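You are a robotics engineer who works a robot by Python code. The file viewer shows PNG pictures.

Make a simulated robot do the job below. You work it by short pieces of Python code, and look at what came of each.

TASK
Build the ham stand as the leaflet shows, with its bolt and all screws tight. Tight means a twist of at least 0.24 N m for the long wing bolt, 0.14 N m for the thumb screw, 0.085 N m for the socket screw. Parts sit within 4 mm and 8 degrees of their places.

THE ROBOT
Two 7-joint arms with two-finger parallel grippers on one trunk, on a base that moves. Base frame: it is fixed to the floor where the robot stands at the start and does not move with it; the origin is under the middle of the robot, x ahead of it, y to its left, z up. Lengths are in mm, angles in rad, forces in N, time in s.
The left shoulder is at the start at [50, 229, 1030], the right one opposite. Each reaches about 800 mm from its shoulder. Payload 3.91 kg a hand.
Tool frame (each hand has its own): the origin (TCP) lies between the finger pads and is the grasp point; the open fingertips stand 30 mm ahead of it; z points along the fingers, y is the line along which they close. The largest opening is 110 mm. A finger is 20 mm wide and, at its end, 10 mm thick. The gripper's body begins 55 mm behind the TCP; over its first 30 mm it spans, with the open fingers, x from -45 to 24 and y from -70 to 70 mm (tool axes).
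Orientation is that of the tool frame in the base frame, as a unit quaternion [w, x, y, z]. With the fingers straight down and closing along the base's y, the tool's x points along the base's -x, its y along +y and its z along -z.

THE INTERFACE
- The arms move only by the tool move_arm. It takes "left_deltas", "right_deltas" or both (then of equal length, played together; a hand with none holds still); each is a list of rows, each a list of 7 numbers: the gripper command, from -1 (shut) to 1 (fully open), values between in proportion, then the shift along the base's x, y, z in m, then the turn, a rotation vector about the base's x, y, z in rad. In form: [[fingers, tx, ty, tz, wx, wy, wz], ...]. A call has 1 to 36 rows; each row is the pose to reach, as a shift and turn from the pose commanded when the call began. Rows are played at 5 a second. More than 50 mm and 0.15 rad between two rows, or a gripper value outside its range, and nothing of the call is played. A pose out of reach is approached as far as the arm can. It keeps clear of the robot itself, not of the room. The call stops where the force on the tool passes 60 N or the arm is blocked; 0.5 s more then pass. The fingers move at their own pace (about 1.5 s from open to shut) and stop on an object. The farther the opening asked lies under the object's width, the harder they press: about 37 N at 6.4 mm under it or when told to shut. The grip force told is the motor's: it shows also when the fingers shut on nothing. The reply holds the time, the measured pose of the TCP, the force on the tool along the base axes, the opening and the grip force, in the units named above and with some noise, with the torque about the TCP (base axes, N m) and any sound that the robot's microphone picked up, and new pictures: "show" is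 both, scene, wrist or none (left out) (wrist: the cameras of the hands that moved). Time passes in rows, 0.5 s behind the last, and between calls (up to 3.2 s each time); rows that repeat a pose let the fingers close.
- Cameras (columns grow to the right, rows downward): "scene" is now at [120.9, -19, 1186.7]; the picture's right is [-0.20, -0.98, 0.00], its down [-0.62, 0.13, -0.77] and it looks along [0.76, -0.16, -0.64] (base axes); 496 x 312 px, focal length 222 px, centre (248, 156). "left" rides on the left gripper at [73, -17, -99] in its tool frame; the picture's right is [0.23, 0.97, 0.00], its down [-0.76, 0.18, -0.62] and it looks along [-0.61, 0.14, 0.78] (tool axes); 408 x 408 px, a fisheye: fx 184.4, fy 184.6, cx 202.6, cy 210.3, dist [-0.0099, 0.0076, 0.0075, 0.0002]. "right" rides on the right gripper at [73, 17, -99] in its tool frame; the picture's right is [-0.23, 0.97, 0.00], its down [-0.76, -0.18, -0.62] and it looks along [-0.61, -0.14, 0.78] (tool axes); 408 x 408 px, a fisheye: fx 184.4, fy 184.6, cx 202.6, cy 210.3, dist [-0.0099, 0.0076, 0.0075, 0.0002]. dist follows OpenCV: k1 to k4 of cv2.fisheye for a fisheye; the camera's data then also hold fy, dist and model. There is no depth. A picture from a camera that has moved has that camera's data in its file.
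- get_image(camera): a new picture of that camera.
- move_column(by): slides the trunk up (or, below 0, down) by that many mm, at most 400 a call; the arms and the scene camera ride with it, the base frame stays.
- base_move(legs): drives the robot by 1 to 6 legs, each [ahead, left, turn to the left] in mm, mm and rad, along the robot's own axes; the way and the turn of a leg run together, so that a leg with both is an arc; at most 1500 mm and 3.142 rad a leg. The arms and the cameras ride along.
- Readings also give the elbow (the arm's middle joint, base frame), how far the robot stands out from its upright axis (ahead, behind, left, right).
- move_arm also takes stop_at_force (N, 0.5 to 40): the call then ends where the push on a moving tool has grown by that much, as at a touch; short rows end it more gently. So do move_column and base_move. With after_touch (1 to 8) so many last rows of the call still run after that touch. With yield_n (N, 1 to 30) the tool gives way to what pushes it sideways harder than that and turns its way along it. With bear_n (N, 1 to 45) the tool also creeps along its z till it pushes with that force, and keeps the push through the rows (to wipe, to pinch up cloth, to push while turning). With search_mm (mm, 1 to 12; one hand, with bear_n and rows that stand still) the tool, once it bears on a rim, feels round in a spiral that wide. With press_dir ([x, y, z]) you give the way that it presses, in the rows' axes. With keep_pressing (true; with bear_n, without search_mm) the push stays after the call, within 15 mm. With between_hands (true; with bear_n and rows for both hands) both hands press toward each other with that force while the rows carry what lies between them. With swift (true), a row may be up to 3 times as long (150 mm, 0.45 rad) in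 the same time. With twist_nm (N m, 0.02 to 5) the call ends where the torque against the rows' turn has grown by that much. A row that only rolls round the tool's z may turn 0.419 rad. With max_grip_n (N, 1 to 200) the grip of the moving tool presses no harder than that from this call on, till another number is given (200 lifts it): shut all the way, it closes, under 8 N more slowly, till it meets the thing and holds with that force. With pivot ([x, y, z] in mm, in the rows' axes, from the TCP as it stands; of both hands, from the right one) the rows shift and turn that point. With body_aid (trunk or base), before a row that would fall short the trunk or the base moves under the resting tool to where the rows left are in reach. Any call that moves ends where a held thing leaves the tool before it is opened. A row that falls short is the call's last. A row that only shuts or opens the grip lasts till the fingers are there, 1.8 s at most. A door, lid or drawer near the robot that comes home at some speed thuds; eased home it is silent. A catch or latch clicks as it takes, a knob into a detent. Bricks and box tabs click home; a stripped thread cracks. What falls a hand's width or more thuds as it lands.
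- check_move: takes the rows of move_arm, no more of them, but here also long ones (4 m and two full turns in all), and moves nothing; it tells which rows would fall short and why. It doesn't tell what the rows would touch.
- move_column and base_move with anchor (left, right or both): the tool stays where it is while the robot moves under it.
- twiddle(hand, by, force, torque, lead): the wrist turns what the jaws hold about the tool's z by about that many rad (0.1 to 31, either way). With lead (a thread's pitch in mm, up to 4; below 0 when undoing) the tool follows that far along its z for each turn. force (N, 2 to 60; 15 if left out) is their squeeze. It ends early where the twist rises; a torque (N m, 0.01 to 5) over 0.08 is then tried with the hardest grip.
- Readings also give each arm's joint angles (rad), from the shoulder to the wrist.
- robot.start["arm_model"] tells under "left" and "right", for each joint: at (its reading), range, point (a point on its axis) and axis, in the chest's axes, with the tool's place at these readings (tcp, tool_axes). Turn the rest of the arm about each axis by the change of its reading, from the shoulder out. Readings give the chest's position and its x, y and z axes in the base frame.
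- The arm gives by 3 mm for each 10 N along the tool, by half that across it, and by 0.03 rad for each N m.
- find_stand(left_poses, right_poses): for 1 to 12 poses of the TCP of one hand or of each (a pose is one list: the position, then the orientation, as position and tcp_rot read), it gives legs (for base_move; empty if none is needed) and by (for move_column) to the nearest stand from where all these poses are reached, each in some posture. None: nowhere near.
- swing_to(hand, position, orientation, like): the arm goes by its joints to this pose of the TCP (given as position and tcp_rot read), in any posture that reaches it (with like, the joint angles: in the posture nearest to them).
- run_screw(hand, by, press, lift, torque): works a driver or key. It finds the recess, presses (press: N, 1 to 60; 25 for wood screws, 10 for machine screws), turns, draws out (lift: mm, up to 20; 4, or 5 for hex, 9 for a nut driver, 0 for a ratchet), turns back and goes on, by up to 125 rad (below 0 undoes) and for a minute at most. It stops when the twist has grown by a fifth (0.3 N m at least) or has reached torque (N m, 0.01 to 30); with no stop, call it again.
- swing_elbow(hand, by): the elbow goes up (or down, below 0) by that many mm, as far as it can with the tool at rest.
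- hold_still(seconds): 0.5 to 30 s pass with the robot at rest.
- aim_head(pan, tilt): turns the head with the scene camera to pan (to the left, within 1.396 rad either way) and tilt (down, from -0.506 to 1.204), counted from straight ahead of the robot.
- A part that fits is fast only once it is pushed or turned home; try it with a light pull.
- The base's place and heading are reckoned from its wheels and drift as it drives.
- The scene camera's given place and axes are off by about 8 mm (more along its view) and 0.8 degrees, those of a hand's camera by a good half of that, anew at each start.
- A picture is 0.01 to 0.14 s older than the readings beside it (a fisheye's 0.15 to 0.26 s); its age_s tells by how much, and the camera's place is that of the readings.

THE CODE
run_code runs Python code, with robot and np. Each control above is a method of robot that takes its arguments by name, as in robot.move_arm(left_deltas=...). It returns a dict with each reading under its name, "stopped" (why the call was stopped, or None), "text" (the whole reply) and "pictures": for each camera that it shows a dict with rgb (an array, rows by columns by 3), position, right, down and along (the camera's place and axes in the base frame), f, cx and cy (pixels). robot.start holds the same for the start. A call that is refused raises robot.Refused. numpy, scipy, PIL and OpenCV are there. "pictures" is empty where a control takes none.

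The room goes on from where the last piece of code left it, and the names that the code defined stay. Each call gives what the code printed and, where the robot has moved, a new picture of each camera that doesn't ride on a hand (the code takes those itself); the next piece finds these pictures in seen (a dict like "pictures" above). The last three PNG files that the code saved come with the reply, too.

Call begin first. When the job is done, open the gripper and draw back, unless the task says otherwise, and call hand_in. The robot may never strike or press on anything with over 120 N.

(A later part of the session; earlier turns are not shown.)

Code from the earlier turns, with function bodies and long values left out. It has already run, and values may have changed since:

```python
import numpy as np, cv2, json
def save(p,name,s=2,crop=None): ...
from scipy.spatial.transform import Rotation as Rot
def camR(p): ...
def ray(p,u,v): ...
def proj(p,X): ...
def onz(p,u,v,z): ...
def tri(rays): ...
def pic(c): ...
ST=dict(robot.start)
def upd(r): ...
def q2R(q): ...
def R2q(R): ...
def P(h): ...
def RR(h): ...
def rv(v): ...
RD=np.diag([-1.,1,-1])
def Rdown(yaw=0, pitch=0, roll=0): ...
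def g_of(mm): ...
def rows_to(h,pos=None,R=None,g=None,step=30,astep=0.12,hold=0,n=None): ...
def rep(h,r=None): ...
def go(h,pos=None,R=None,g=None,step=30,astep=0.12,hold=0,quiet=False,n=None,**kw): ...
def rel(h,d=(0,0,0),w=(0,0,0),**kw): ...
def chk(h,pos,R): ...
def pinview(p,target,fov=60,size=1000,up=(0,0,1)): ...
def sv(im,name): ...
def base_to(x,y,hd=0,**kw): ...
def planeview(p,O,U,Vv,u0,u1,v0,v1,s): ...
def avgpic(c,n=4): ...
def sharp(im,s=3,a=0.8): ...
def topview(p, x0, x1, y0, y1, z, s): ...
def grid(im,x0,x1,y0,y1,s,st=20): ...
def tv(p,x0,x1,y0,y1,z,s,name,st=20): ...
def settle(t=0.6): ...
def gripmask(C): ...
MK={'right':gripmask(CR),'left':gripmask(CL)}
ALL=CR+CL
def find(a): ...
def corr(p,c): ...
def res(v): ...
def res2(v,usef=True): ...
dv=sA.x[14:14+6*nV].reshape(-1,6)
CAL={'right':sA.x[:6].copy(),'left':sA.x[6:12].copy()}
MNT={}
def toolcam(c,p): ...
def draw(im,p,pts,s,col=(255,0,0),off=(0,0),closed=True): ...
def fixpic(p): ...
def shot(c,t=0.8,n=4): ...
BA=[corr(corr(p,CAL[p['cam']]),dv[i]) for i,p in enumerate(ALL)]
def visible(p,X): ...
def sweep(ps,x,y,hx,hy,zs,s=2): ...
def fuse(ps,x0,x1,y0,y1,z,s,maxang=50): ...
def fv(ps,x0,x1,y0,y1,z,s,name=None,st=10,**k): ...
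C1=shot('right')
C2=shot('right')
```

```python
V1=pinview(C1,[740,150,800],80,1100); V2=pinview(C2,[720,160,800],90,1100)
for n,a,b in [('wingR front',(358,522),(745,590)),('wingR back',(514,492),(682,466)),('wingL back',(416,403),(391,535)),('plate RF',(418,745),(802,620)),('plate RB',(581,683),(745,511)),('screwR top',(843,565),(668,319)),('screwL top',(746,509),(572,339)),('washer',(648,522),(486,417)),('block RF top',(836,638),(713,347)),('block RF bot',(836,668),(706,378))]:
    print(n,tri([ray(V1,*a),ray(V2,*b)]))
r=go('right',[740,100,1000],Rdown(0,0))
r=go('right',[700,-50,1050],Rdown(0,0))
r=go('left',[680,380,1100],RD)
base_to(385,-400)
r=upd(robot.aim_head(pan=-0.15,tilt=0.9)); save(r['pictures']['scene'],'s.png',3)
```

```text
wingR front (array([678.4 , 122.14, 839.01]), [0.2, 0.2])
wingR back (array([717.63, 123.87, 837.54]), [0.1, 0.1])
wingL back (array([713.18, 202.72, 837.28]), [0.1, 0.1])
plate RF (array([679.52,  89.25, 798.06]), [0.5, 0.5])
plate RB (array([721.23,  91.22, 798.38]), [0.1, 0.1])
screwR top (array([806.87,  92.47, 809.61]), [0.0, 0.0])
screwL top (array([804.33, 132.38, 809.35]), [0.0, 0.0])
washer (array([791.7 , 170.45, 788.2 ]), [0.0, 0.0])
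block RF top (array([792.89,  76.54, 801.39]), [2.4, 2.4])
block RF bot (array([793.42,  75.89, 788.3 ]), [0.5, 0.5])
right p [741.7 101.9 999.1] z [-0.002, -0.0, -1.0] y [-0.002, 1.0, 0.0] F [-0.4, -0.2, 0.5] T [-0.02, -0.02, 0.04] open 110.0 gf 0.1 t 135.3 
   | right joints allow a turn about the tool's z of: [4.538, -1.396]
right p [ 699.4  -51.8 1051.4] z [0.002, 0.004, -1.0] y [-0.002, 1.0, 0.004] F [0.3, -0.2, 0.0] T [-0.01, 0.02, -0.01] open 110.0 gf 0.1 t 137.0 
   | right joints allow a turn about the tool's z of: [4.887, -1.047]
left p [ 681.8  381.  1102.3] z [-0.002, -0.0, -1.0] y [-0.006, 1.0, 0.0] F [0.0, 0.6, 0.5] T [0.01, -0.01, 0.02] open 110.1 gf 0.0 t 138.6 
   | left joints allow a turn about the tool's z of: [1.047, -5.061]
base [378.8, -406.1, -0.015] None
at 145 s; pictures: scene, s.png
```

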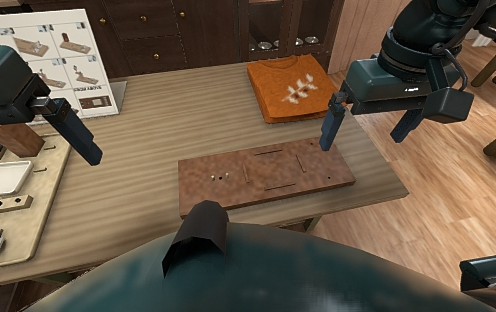

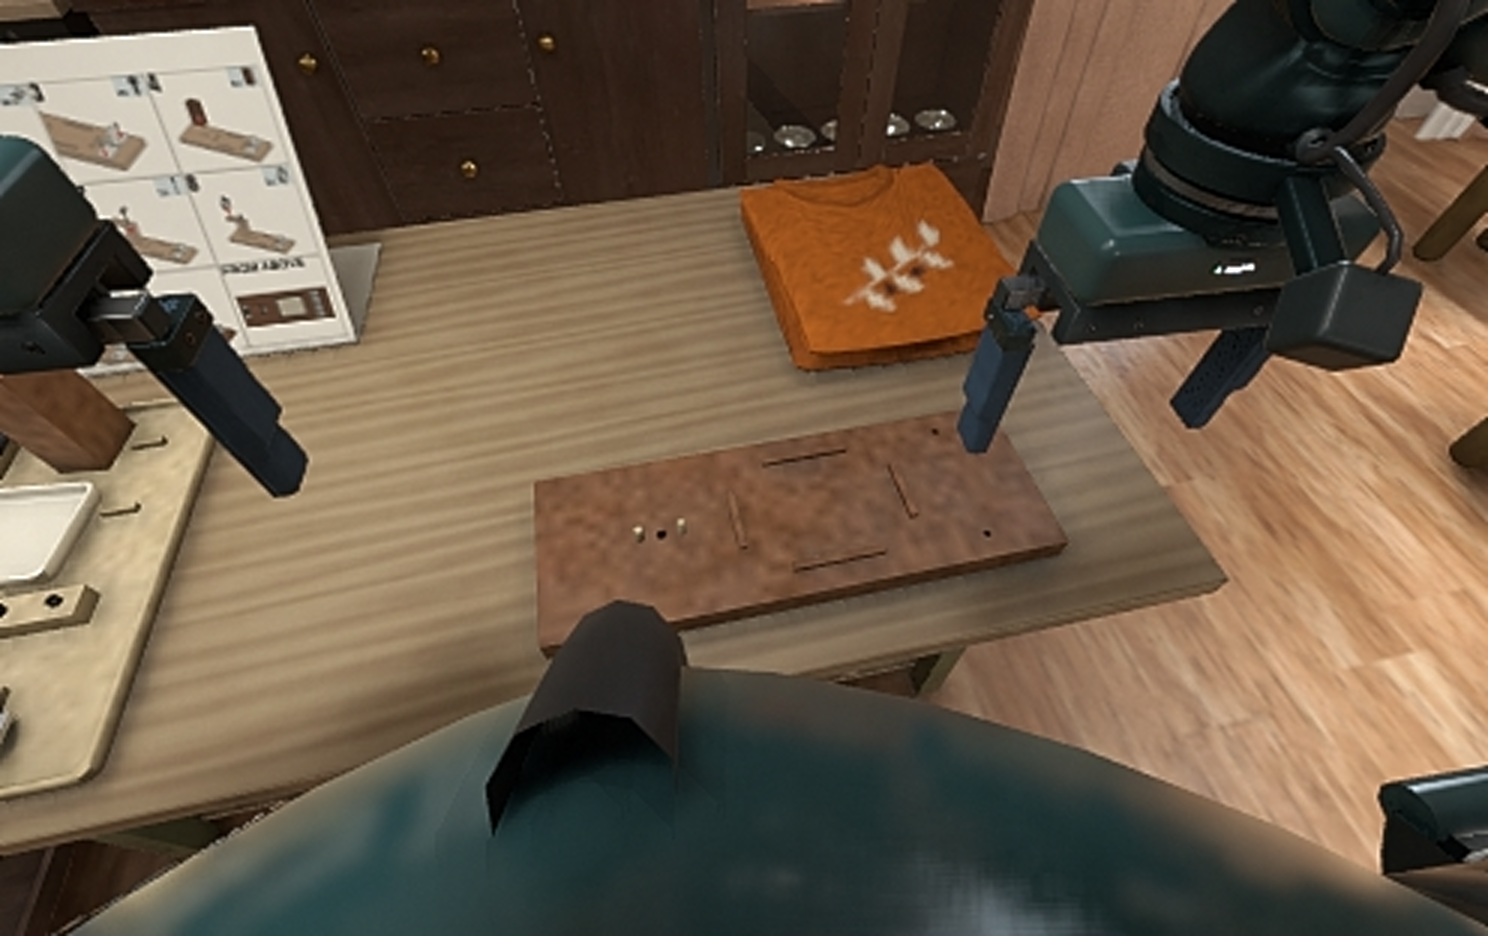

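```python
BB=[]
for pos,a in [([830,-650,960],(0,0,0)),([830,-520,960],(0,0,0)),([830,-400,960],(0,0,0)),([800,-450,930],(-90,0,0)),([800,-680,900],(-90,0,0)),([800,-640,890],(20,0,0)),([800,-390,890],(20,0,0))]:
    r=go('right',pos,Rdown(*a),quiet=True); BB.append(shot('right')); print(P('right'),r['stopped'], 'short' if 'out of reach' in r['text'] else '')
for n,(x,y,hx,hy,z0) in dict(b1=(760,-450,30,30,808),b2=(800,-560,25,30,808),b3=(790,-670,25,15,808),b4=(830,-340,20,20,808)).items():
    try: print(n,sweep(BB,x,y,hx,hy,np.arange(z0-20,z0+20,0.5)))
    except Exception as e: print(n,e)
fv(BB,660,920,-760,-260,808,3,'f1.png',20)
```

```text
[ 828.3 -650.7  960.5] None 
[ 830.2 -519.6  959.6] None 
[ 832.1 -398.5  960.1] None 
[ 797.8 -452.   927.2] None 
[ 800.8 -680.6  902.6] None 
[ 800.3 -639.9  889.7] None 
[ 799.6 -388.8  889.5] None 
b1 (812.5, np.float64(0.581), 5)
b2 (806.0, np.float64(0.672), 6)
b3 (807.0, np.float64(0.82), 5)
b4 (808.0, np.float64(0.686), 5)
at 167 s; pictures: scene, f1.png
```

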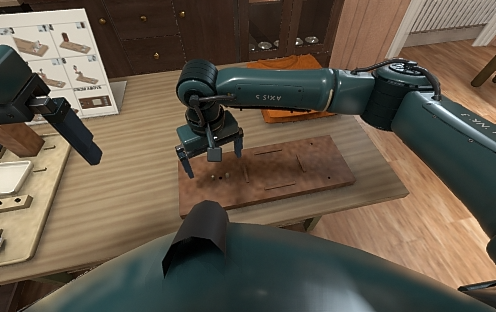

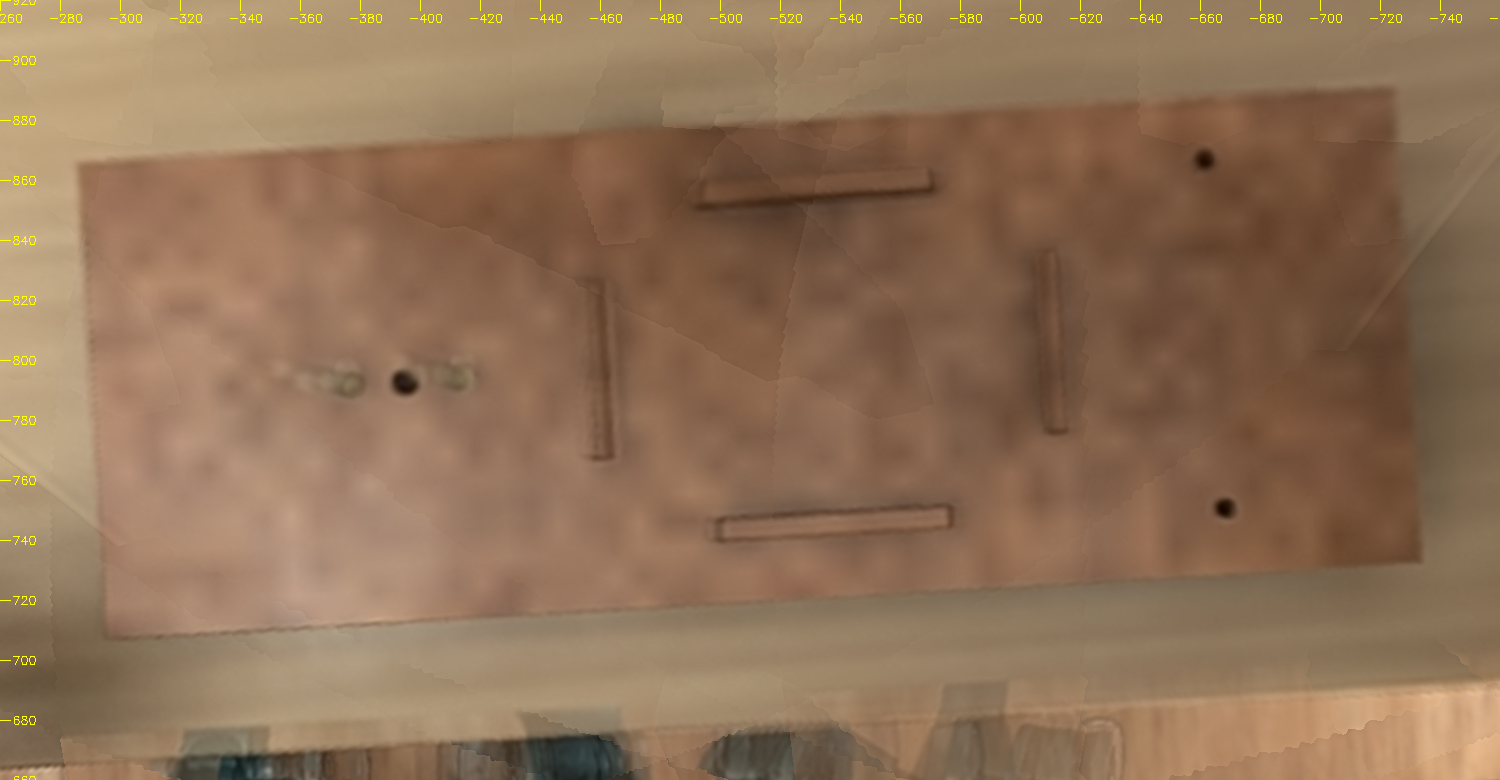

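```python
def blob(p,X,r,dark=True,s=8,it=2,ret=False):
    X=np.array(X,float)
    for i in range(it):
        h=r*2.2; im=topview(p,X[0]-h,X[0]+h,X[1]-h,X[1]+h,X[2],s).astype(float).mean(2)
        v,u=np.mgrid[:im.shape[0],:im.shape[1]]; x=X[0]+h-v/s; y=X[1]+h-u/s; d=np.hypot(x-X[0],y-X[1])
        if not dark: im=255-im
        bg=np.median(im[(d>r*1.6)&(d<r*2.2)]); lo=np.percentile(im[d<r*1.6],3)
        w=np.clip((bg-0.25*(bg-lo)-im)/(0.4*(bg-lo)+1e-6),0,1)*(d<r*1.7)
        X=np.array([(w*x).sum()/w.sum(),(w*y).sum()/w.sum(),X[2]])
    return (X,2*np.sqrt(w.sum()/np.pi)/s) if ret else X
def blob3(ps,X,r,dark=True,maxang=45,verbose=True):
    X=np.array(X,float)
    ps=[p for p in ps if visible(p,X) and np.degrees(np.arccos(-(X-p['position'])[2]/np.linalg.norm(X-p['position'])))<maxang]
    bs=[blob(p,X,r,dark,ret=True,it=3) for p in ps]
    rays=[(p['position'],(b[0]-p['position'])/np.linalg.norm(b[0]-p['position'])) for p,b in zip(ps,bs)]
    if verbose: print([ (b[0][:2].round(1).tolist(),round(float(b[1]),1)) for b in bs])
    return tri(rays)
print(blob3(BB,[867,-661.4,807.5],3.5)); print(blob3(BB,[750.7,-668.2,807.5],3.5)); print(blob3(BB,[792.6,-394.7,807.5],4.2))
r=go('right',[790,-400,860],Rdown(0,30)); D1=shot('right'); W1=pinview(D1,[792,-395,812],40,1000); sv(W1,'v1.png')
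r=go('right',[800,-440,900],Rdown(0,0));
r=go('right',[830,-665,870],Rdown(3,0)); D2=shot('right'); tv(D2,720,900,-720,-600,807.5,7,'v2.png',10)
```

```text
[([866.3, -661.1], 6.5), ([866.7, -661.4], 6.2), ([867.8, -661.5], 6.5), ([866.5, -662.6], 6.4)]
(array([ 867.56, -662.07,  805.96]), [0.9, 0.3, 0.7, 0.7])
[([750.5, -667.5], 6.3), ([751.0, -668.4], 6.1), ([751.2, -668.1], 6.3), ([750.4, -669.2], 6.6)]
(array([ 750.7 , -668.53,  806.73]), [0.9, 0.4, 0.3, 0.8])
[([792.3, -393.6], 7.5), ([792.5, -394.6], 8.7), ([792.9, -394.8], 7.8), ([792.9, -395.8], 8.2), ([793.0, -395.2], 8.9)]
(array([ 792.54, -395.15,  808.94]), [0.5, 0.2, 0.5, 0.8, 0.1])
right p [ 791.6 -399.3  861.1] z [0.496, -0.001, -0.868] y [0.002, 1.0, 0.001] F [-0.4, 1.0, -0.5] T [0.02, -0.03, 0.01] open 110.0 gf 0.1 t 168.3 
   | right joints allow a turn about the tool's z of: [4.887, -2.269]
right p [ 799.8 -439.6  899.1] z [0.002, -0.002, -1.0] y [-0.002, 1.0, -0.002] F [0.0, 0.0, -0.4] T [0.03, -0.02, 0.01] open 110.0 gf 0.1 t 170.5 
   | right joints allow a turn about the tool's z of: [4.887, -1.222]
right p [ 829.  -665.6  870.3] z [0.004, -0.002, -1.0] y [-0.05, 0.999, -0.002] F [-0.5, 0.0, -0.8] T [0.01, -0.02, 0.0] open 110.0 gf 0.0 t 172.7 
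   | right joints allow a turn about the tool's z of: [5.411, -0.524]
at 174 s; pictures: scene, v1.png, v2.png
```

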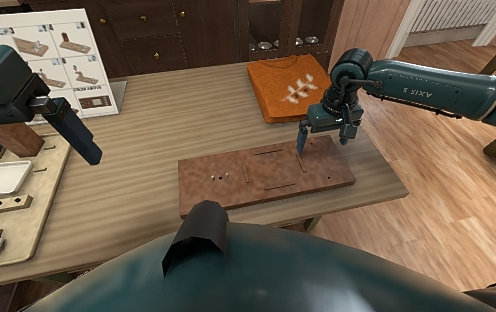

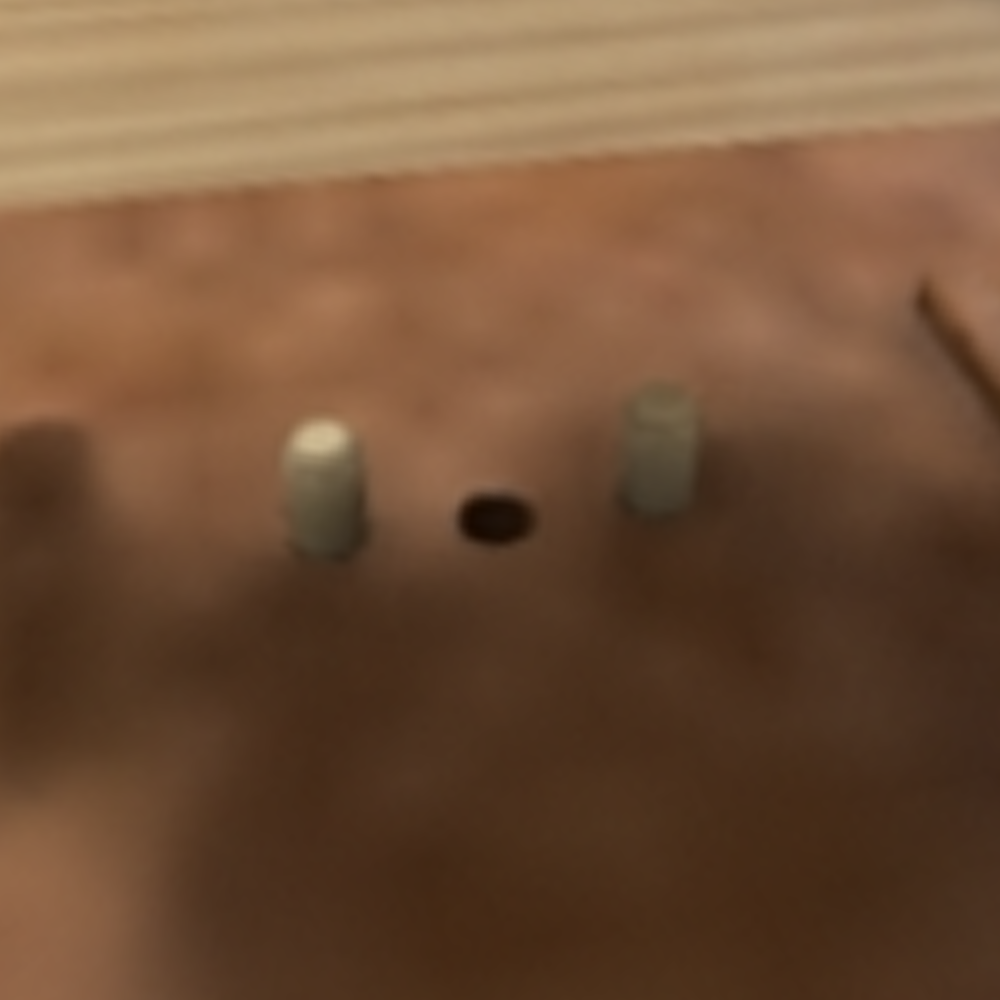

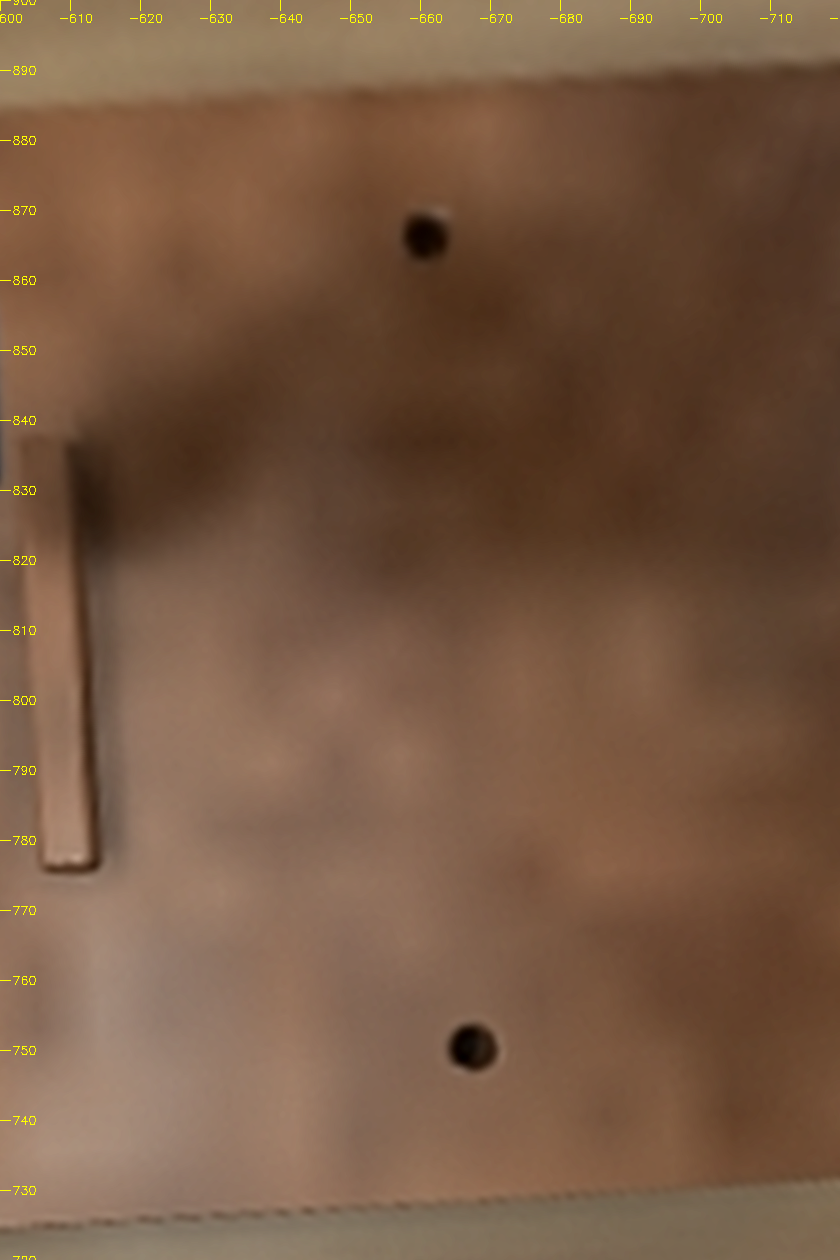

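```python
r=go('right',[805,-540,850],Rdown(3,0),g=-1,hold=3); settle()
D3=shot('right'); save(D3,'r.png',2)
r=rel('right',[0,0,-16],step=1.0,stop_at_force=2.5)
r=settle(1.0); rep('right'); print(r['right_mean force'])
r=rel('right',[0,0,60])
```

```text
right p [ 805.6 -542.7  848.9] z [0.002, 0.002, -1.0] y [-0.06, 0.998, 0.002] F [0.8, 0.1, 1.1] T [-0.05, 0.01, -0.01] open 0.0 gf 25.4 t 175.2 
   | right joints allow a turn about the tool's z of: [5.236, -0.873]
right p [ 806.7 -540.2  837. ] z [-0.0, 0.002, -1.0] y [-0.06, 0.998, 0.002] F [-0.3, -1.1, 0.0] T [0.01, 0.02, 0.01] open 0.0 gf 25.4 t 179.9 STOP: stopped in row 14 (right hand): the force on the tool changed by as much as was asked; the commanded pose now lies on the row's line, as far along as the tool got
   | right joints allow a turn about the tool's z of: [5.411, -0.873]
   | stopped in row 14 (right hand): the force on the tool changed by as much as was asked; the commanded pose now lies on the row's line, as far along as the tool got
right p [ 806.7 -540.2  837. ] z [-0.0, 0.002, -1.0] y [-0.06, 0.998, 0.002] F [0.6, 0.1, 0.5] T [0.02, -0.01, -0.01] open 0.0 gf 26.1 t 180.9 
[0.04, -0.2, 0.23]
right p [ 805.  -540.8  896.9] z [-0.002, -0.0, -1.0] y [-0.06, 0.998, 0.0] F [0.5, 0.1, -0.1] T [0.0, 0.03, 0.02] open 0.0 gf 25.9 t 182.4 
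   | right joints allow a turn about the tool's z of: [5.061, -0.873]
at 182 s; pictures: scene, r.png
```

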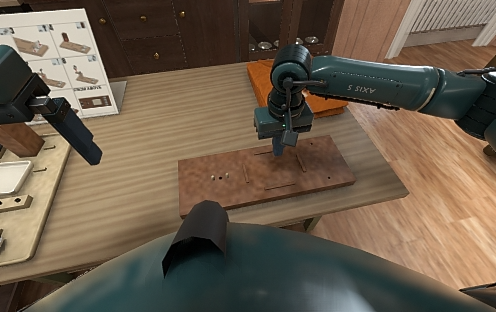

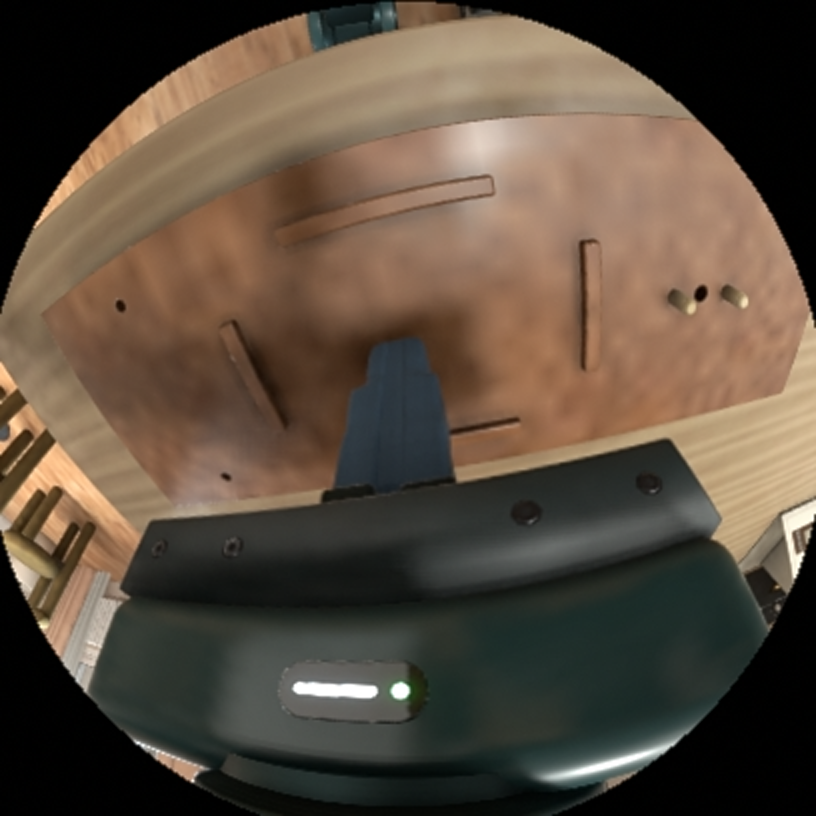

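```python
def pose(h):
    p=pic(h); p['cam']=h; p['tcp']=P(h); p['Rt']=RR(h); q=fixpic(p); return q['tcp'],q['Rt']
def fine(h,pos,R,tol=0.6,atol=0.25,nit=3,quiet=False,**kw):
    pos=np.array(pos,float)
    if np.linalg.norm(pos-P(h))>3 or np.degrees(Rot.from_matrix(R@RR(h).T).magnitude())>1:
        r=go(h,pos,R,quiet=True,**kw)
        if r['stopped'] or 'out of reach' in r['text']: rep(h,r); return r
    for i in range(nit+1):
        r=settle(0.7); p,Rn=pose(h); d=pos-p; w=Rot.from_matrix(R@Rn.T).as_rotvec()
        if (np.abs(d).max()<tol and np.degrees(np.abs(w).max())<atol) or i==nit: break
        r=rel(h,d*0.9,w*0.9,quiet=True)
    if not quiet: print('fine',h,p,'err',d,np.degrees(w),'F',r.get(h+'_mean force'),'open',ST[h+'_opening'])
    return r
r=go('right',[720,-560,1000],Rdown(-45,0),g=1)
base_to(385,200)
r=fine('right',[697,140,910],Rdown(-87,0),g=g_of(70))
E1=shot('right'); tv(E1,650,750,70,260,798,7,'v1.png',10); save(E1,'r.png',2)
```

```text
right p [ 719.7 -558.7 1000.6] z [0.003, 0.003, -1.0] y [0.711, 0.704, 0.004] F [-0.3, 0.5, -0.3] T [0.01, 0.07, -0.01] open 109.9 gf 0.0 t 184.5 
   | right joints allow a turn about the tool's z of: [3.84, -1.92]
base [380.4, 211.2, -0.004] None
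fine right [697.26 140.44 910.09] err [-0.26 -0.44 -0.09] [-0.05  0.15  0.04] F [-0.24, 0.34, -0.02] open 70.3
at 195 s; pictures: scene, v1.png, r.png
```

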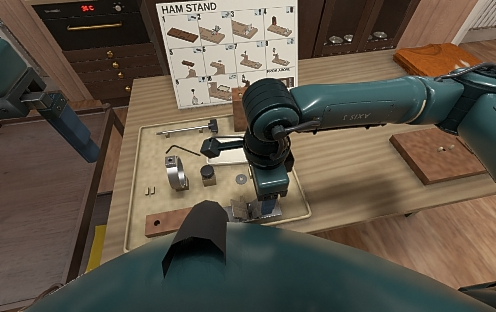

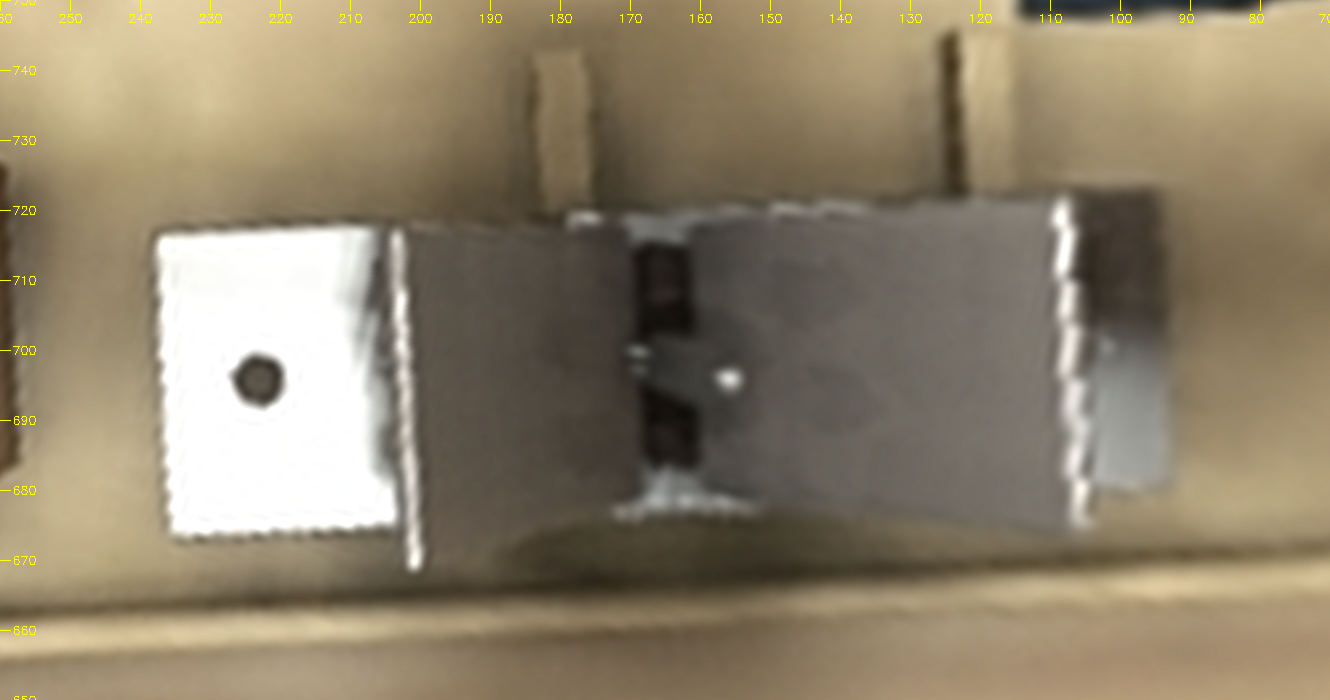

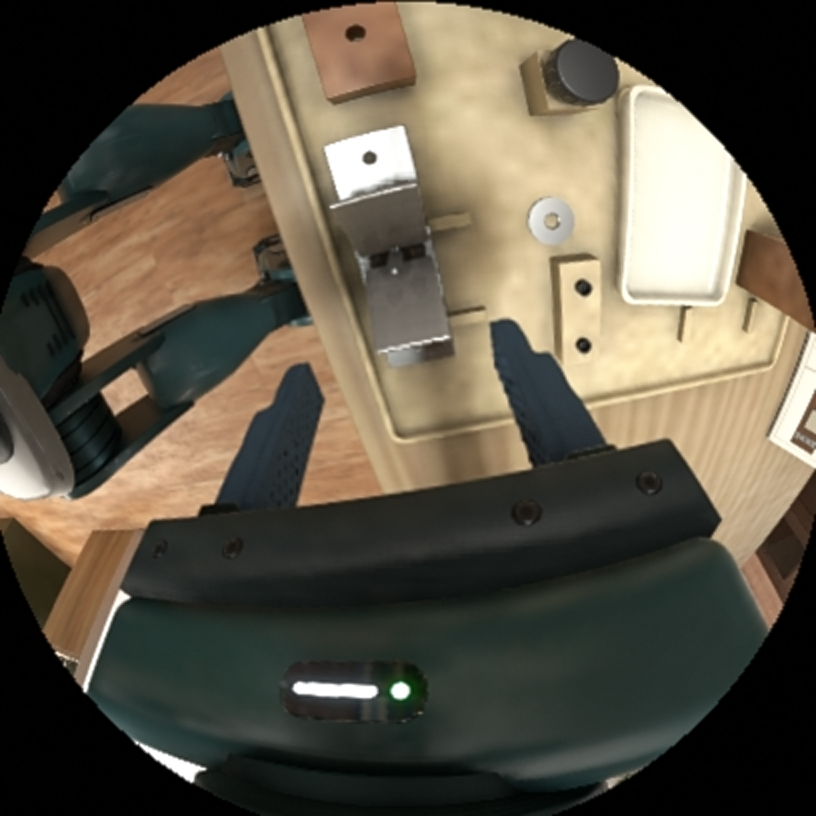

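```python
r=fine('right',[698.4,165,850],Rdown(-87.5,0),g=g_of(54))
E2=shot('right'); tv(E2,650,750,70,260,798,7,'v1.png',10)
r=rel('right',[0,0,-24.5],step=2,stop_at_force=3); settle(); print(pose('right')[0])
E3=shot('right'); sv(pinview(E3,[698,180,798],60,900,up=(0,-1,0)),'v2.png')
```

```text
fine right [698.04 164.44 850.33] err [ 0.36  0.56 -0.33] [ 0.09  0.   -0.06] F [0.02, -0.47, -0.31] open 54.0
right p [698.9 164.7 826. ] z [-0.001, -0.001, -1.0] y [0.999, 0.045, -0.001] F [0.0, 0.3, 0.8] T [-0.01, 0.02, 0.02] open 54.0 gf 0.2 t 203.2 STOP: stopped in row 13 (right hand): the force on the tool changed by as much as was asked; the commanded pose now lies on the row's line, as far along as the tool got
   | right joints allow a turn about the tool's z of: [3.316, -3.142]
   | stopped in row 13 (right hand): the force on the tool changed by as much as was asked; the commanded pose now lies on the row's line, as far along as the tool got
[698.29 164.72 826.19]
at 205 s; pictures: scene, v1.png, v2.png
```

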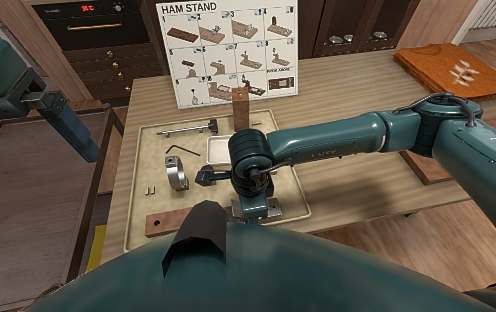

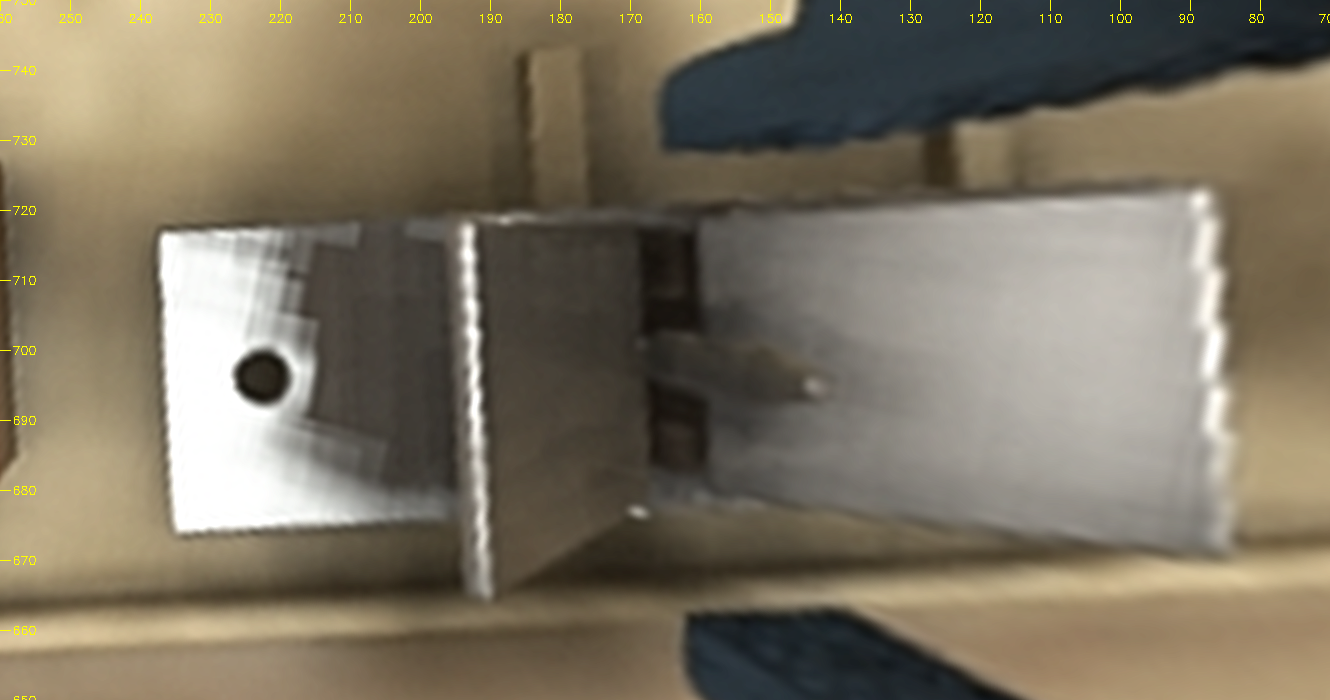

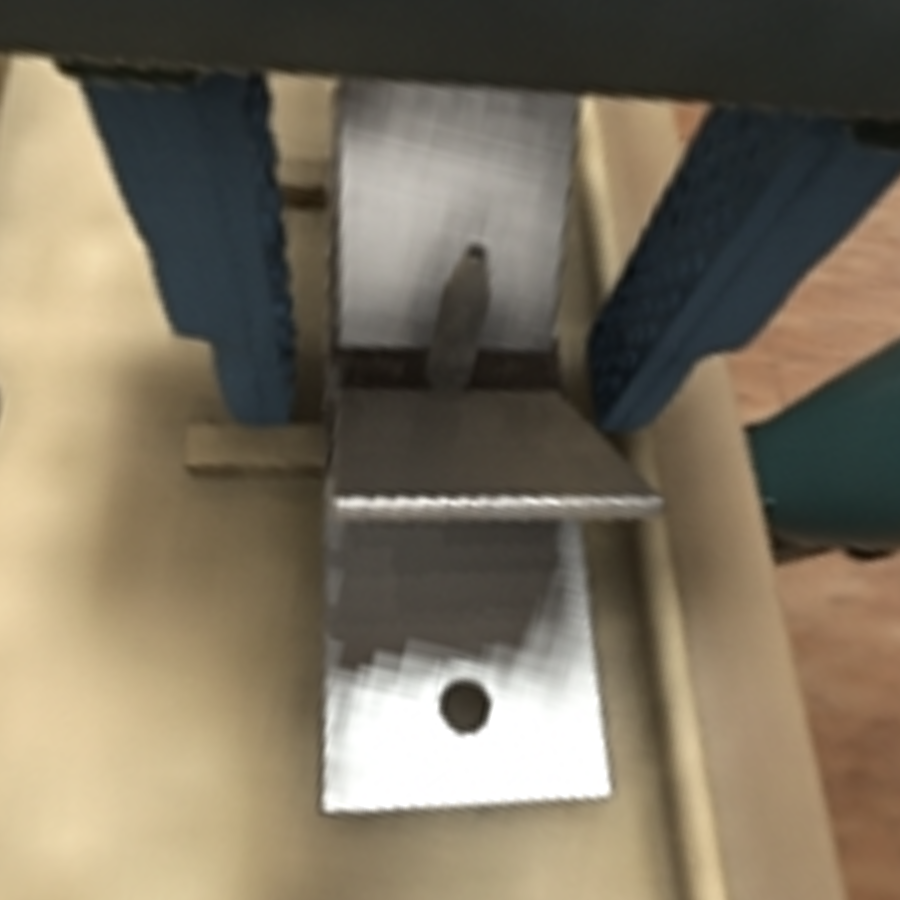

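```python
def grip(h,mm,hold=3,**kw):
    g=-1 if mm is None else g_of(mm)
    r=go(h,g=g,hold=hold,quiet=True,**kw); rep(h,r); return r
def intool(p):
    q=dict(p); Rt=p['Rt']; q['position']=Rt.T@(p['position']-p['tcp']); q['right'],q['down'],q['along']=(Rt.T@camR(p)).T; return q
def toolp(c,p):
    return toolcam(c,p)
r=rel('right',[0,0,0.6],quiet=True)
grip('right',44); grip('right',None); settle()
E4=shot('right')
r=rel('right',[0,0,30],step=5); r=settle(1.0); print(r['right_mean force'])
E5=shot('right'); print(E4['tcp'],E5['tcp'])
sv(np.hstack([pinview(E,E['tcp']+[0,15,-28],60,750,up=(0,-1,0))['rgb'] for E in(E4,E5)]),'v2.png')
```

```text
right p [699.6 165.2 826.3] z [0.001, 0.007, -1.0] y [0.999, 0.044, 0.002] F [-0.2, 0.0, 0.1] T [0.03, -0.01, 0.03] open 44.1 gf 0.2 t 206.1 
   | right joints allow a turn about the tool's z of: [3.316, -3.142]
right p [699.6 165.2 826.3] z [0.001, 0.007, -1.0] y [0.999, 0.044, 0.002] F [0.1, -0.8, -0.2] T [-0.02, 0.01, 0.0] open 43.7 gf 35.9 t 207.3 
   | right joints allow a turn about the tool's z of: [3.316, -3.142]
right p [699.2 165.  857.2] z [0.001, 0.007, -1.0] y [0.999, 0.044, 0.002] F [0.4, 0.2, -3.3] T [-0.02, -0.03, 0.01] open 43.7 gf 36.3 t 210.2 
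   | right joints allow a turn about the tool's z of: [3.142, -3.142]
[0.23, -0.26, -3.33]
[699.23 164.71 827.23] [698.87 164.16 856.57]
at 212 s; pictures: scene, v2.png
```

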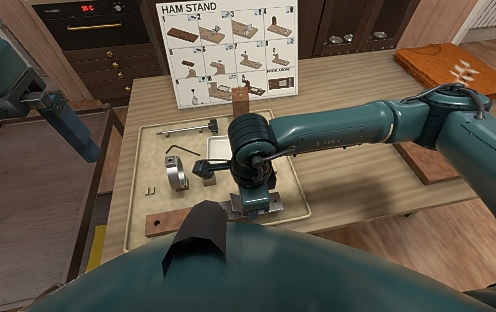

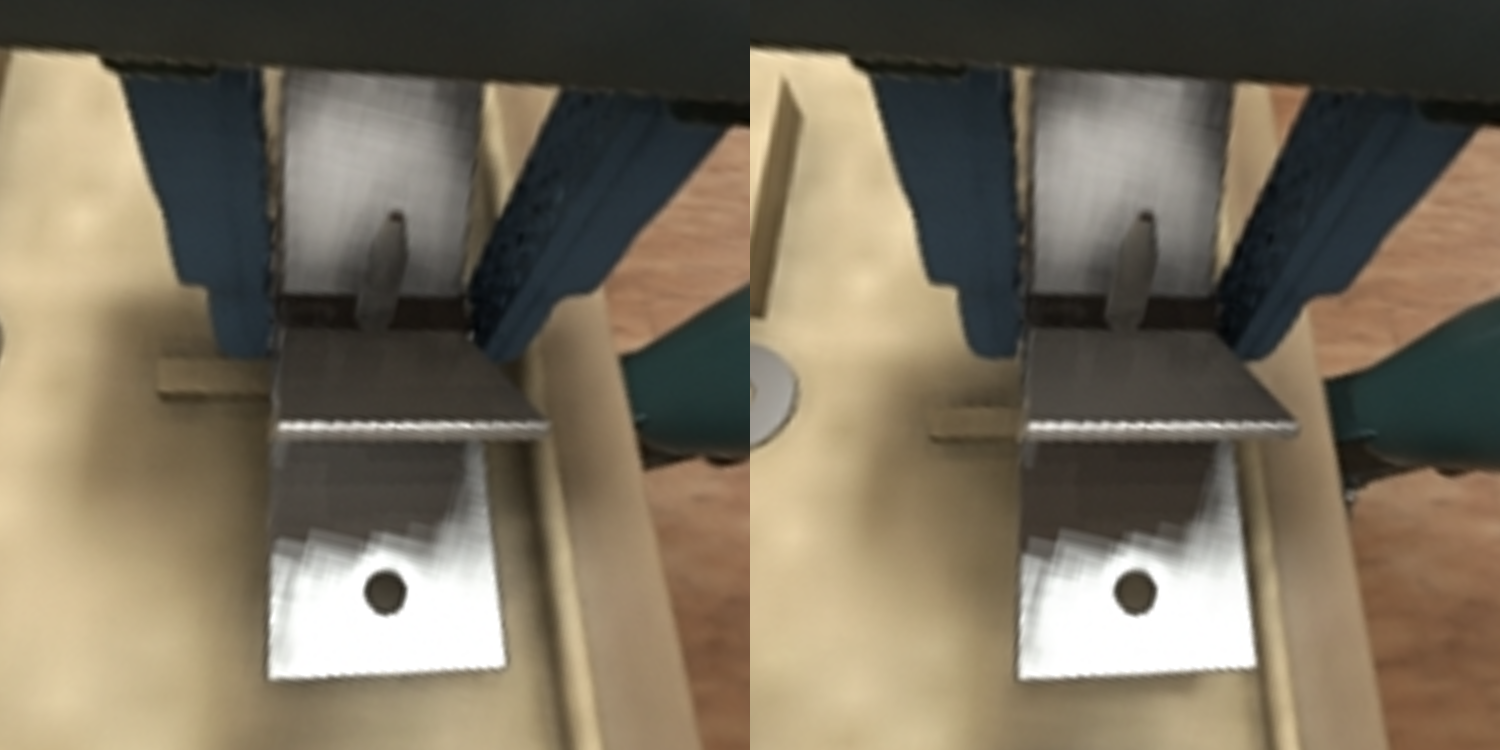

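```python
r=go('right',[720,-70,857],step=20)
r=go('right',[720,-70,828],step=8); settle()
r=rel('right',[0,0,-18],step=1,stop_at_force=4); r=settle(); print(pose('right')[0],r['right_mean force'])
E6=shot('right'); sv(pinview(E6,E6['tcp']+[0,15,-28],60,750,up=(0,-1,0)),'v2.png')
```

```text
right p [719.7 -69.1 858.4] z [-0.001, 0.001, -1.0] y [0.999, 0.042, -0.001] F [-0.5, 0.5, -3.6] T [0.0, -0.01, 0.01] open 43.7 gf 36.0 t 214.9 
   | right joints allow a turn about the tool's z of: [3.665, -2.269]
right p [720.5 -70.4 826.1] z [-0.001, 0.001, -1.0] y [0.999, 0.045, -0.001] F [-0.3, 0.8, -3.3] T [0.02, 0.02, 0.01] open 43.7 gf 36.1 t 216.2 
   | right joints allow a turn about the tool's z of: [3.665, -2.269]
right p [720.2 -71.6 812.6] z [-0.001, 0.001, -1.0] y [0.999, 0.042, -0.001] F [-0.3, -0.5, -2.7] T [0.01, -0.01, 0.02] open 43.7 gf 35.6 t 220.5 STOP: stopped in row 16 (right hand): the force on the tool changed by as much as was asked; the commanded pose now lies on the row's line, as far along as the tool got
   | right joints allow a turn about the tool's z of: [3.665, -2.443]
   | stopped in row 16 (right hand): the force on the tool changed by as much as was asked; the commanded pose now lies on the row's line, as far along as the tool got
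[719.94 -72.19 812.52] [0.09, 0.33, -2.69]
at 222 s; pictures: scene, v2.png
```

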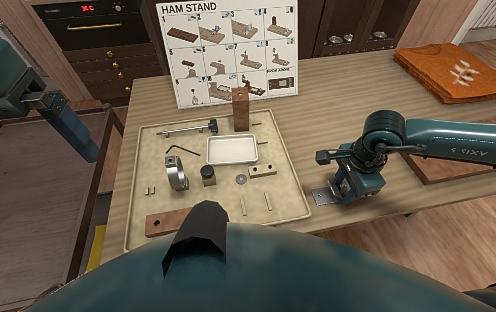

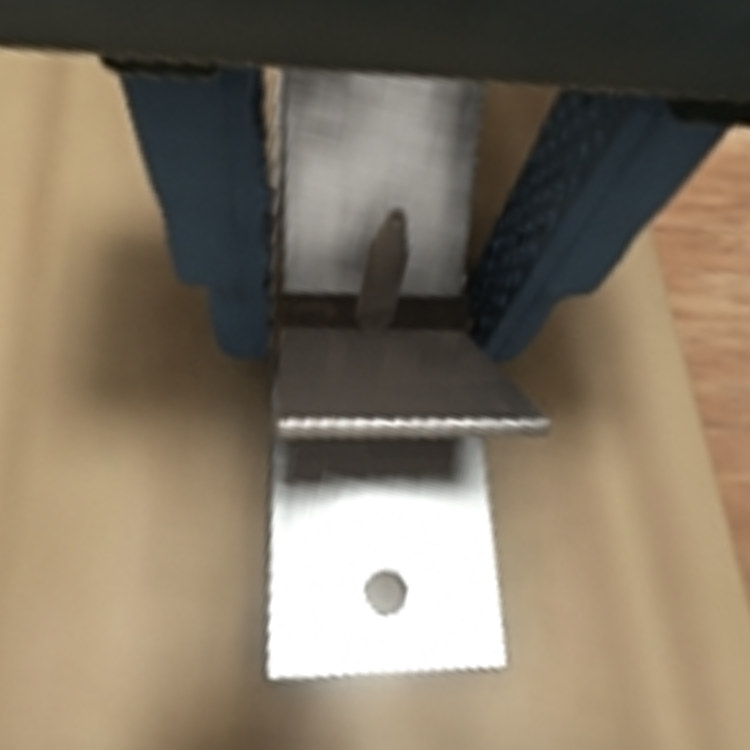

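```python
r=rel('right',[0,0,-0.4],quiet=True)
grip('right',52); settle()
r=rel('right',[0,0,-8],step=0.5,stop_at_force=2.5); r=settle(); zt=pose('right')[0][2]; print(zt,r['right_mean force'])
r=rel('right',[0,0,1.2],quiet=True)
grip('right',None); settle()
E7=shot('right'); print(E7['tcp'])
r=rel('right',[0,0,30],step=5); r=settle(1.0); print(r['right_mean force'])
E8=shot('right')
sv(np.hstack([pinview(E,E['tcp']+[0,15,-28],60,750,up=(0,-1,0))['rgb'] for E in(E7,E8)]),'v2.png')
```

```text
right p [720.3 -71.6 812.6] z [-0.001, 0.001, -1.0] y [0.999, 0.042, -0.001] F [-0.4, -0.4, -0.1] T [-0.02, 0.01, -0.01] open 51.6 gf 0.0 t 223.4 
   | right joints allow a turn about the tool's z of: [3.665, -2.443]
right p [720.5 -71.3 809. ] z [-0.001, 0.001, -1.0] y [0.999, 0.042, -0.001] F [0.7, -0.1, 0.2] T [-0.01, 0.04, -0.03] open 51.6 gf 0.2 t 226.2 STOP: stopped in row 8 (right hand): the force on the tool changed by as much as was asked; the commanded pose now lies on the row's line, as far along as the tool got
   | right joints allow a turn about the tool's z of: [3.665, -2.443]
   | stopped in row 8 (right hand): the force on the tool changed by as much as was asked; the commanded pose now lies on the row's line, as far along as the tool got
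809.2789204379576 [-0.09, 0.15, 0.18]
right p [720.6 -71.8 810.7] z [-0.001, 0.001, -1.0] y [0.999, 0.042, -0.001] F [0.3, 0.6, -0.5] T [-0.02, 0.0, 0.0] open 43.7 gf 36.8 t 228.5 
   | right joints allow a turn about the tool's z of: [3.665, -2.443]
[720.51 -71.85 811.18]
right p [721.8 -70.1 842.3] z [-0.001, 0.001, -1.0] y [0.999, 0.042, -0.001] F [0.0, -1.1, 0.4] T [-0.01, 0.05, 0.02] open 5.6 gf 37.4 t 231.7 
   | right joints allow a turn about the tool's z of: [3.665, -2.269]
[-0.11, -0.35, 0.66]
at 234 s; pictures: scene, v2.png
```

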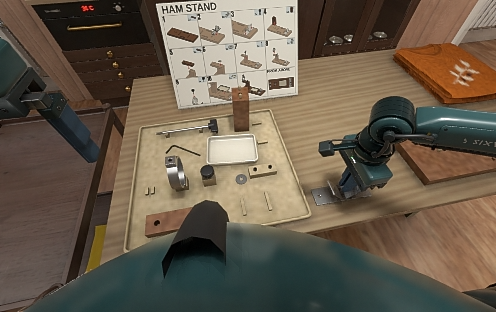

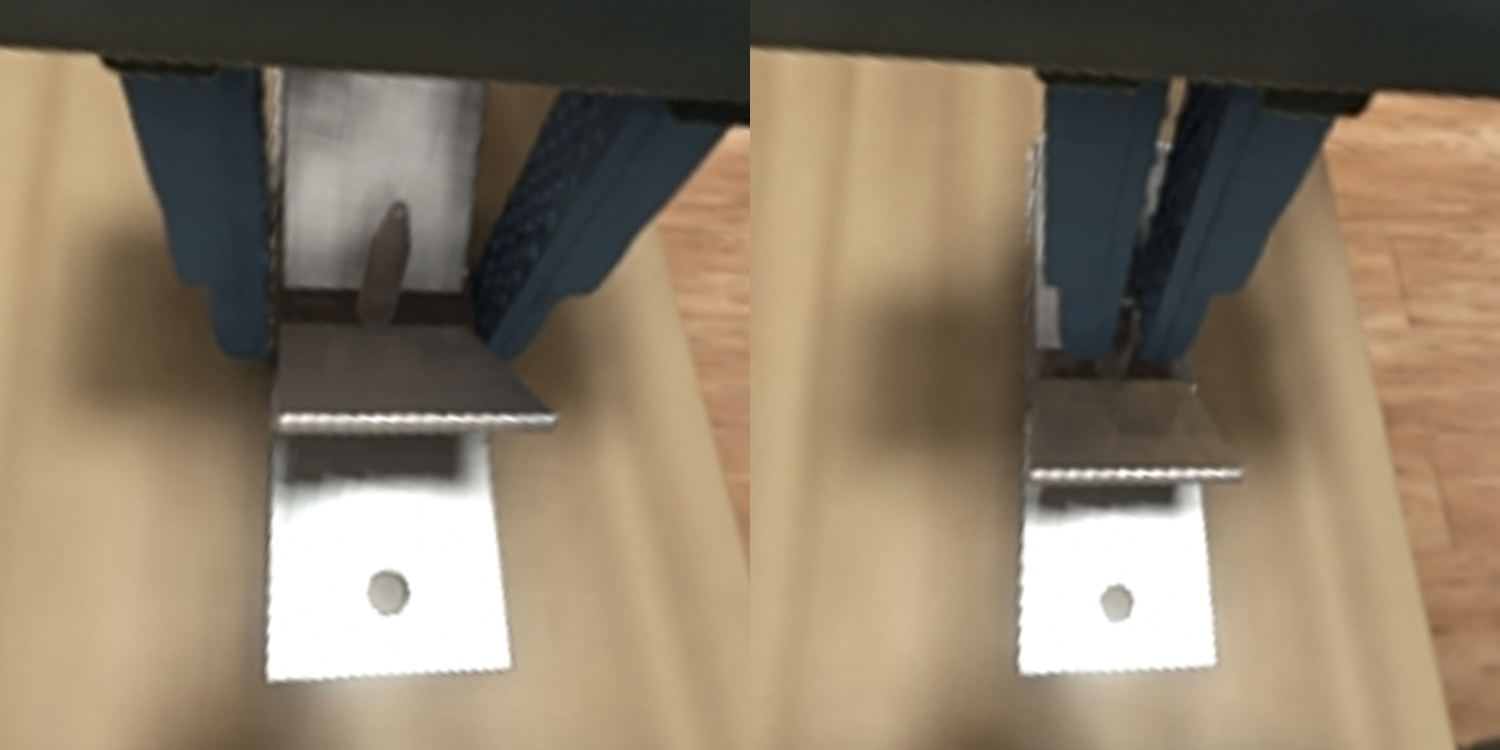

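```python
print(r['text'])
grip('right',60); settle()
E9=shot('right')
ims=[grid(topview(E,685,755,-110,15,784.3,7),685,755,-110,15,7,10) for E in (E7,E8,E9)]
sv(np.vstack(ims),'v1.png')
for E in (E6,E7,E8,E9): print(blob(E,[718,-14,784.3],3.7,ret=True))
```

```text
t: 232.7
left_position: [681.8, 419.2, 1101.3]
left_tcp_rot: [-0.001, 0.001, 1.0, 0.002]
left_ft_force: [-0.5, -0.2, 0.2]
left_mean force: [-0.03, 0.05, -0.11]
left_wrist_torque: [0.04, -0.01, -0.06]
left_opening: 110.1
left_gripper_force: 0.0
left_joint angles: [2.297, 1.042, -1.803, 2.3, -1.038, 1.639, -1.906]
left_elbow: [568.7, 697.6, 1263.0]
right_position: [721.8, -70.1, 842.3]
right_tcp_rot: [-0.001, 0.692, 0.722, 0.0]
right_ft_force: [-0.1, -0.2, 0.9]
right_mean force: [-0.11, -0.35, 0.66]
right_wrist_torque: [0.02, 0.01, 0.0]
right_opening: 5.5
right_gripper_force: 37.2
right_joint angles: [1.14, 1.222, -1.524, 2.183, -1.901, 1.363, -0.63]
right_elbow: [540.9, -303.7, 1097.1]
trunk travel left (down, up): [-370.0, 133.0]
robot x, y, heading: [380.4, 211.3, -0.004]
stands out: [397.0, 295.0, 549.0, 576.0]
chest position: [382.2, 209.5, 1148.3]
chest axes: [[1.0, -0.0059, 0.0], [0.0059, 1.0, 0.0], [0.0, 0.0, 1.0]]
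head pan, tilt: [-0.15, 0.901]
right p [721.8 -70.1 842.3] z [-0.001, 0.001, -1.0] y [0.999, 0.042, -0.001] F [-0.5, -0.1, -0.6] T [0.02, -0.02, 0.01] open 60.1 gf 0.1 t 235.5 
   | right joints allow a turn about the tool's z of: [3.665, -2.269]
(array([717.82, -13.75, 784.3 ]), np.float64(7.665539906377591))
(array([718.07, -13.29, 784.3 ]), np.float64(7.562627397465881))
(array([719.23, -12.88, 784.3 ]), np.float64(7.522825535948726))
(array([719.23, -12.88, 784.3 ]), np.float64(7.384128338567833))
at 237 s; pictures: scene, v1.png
```

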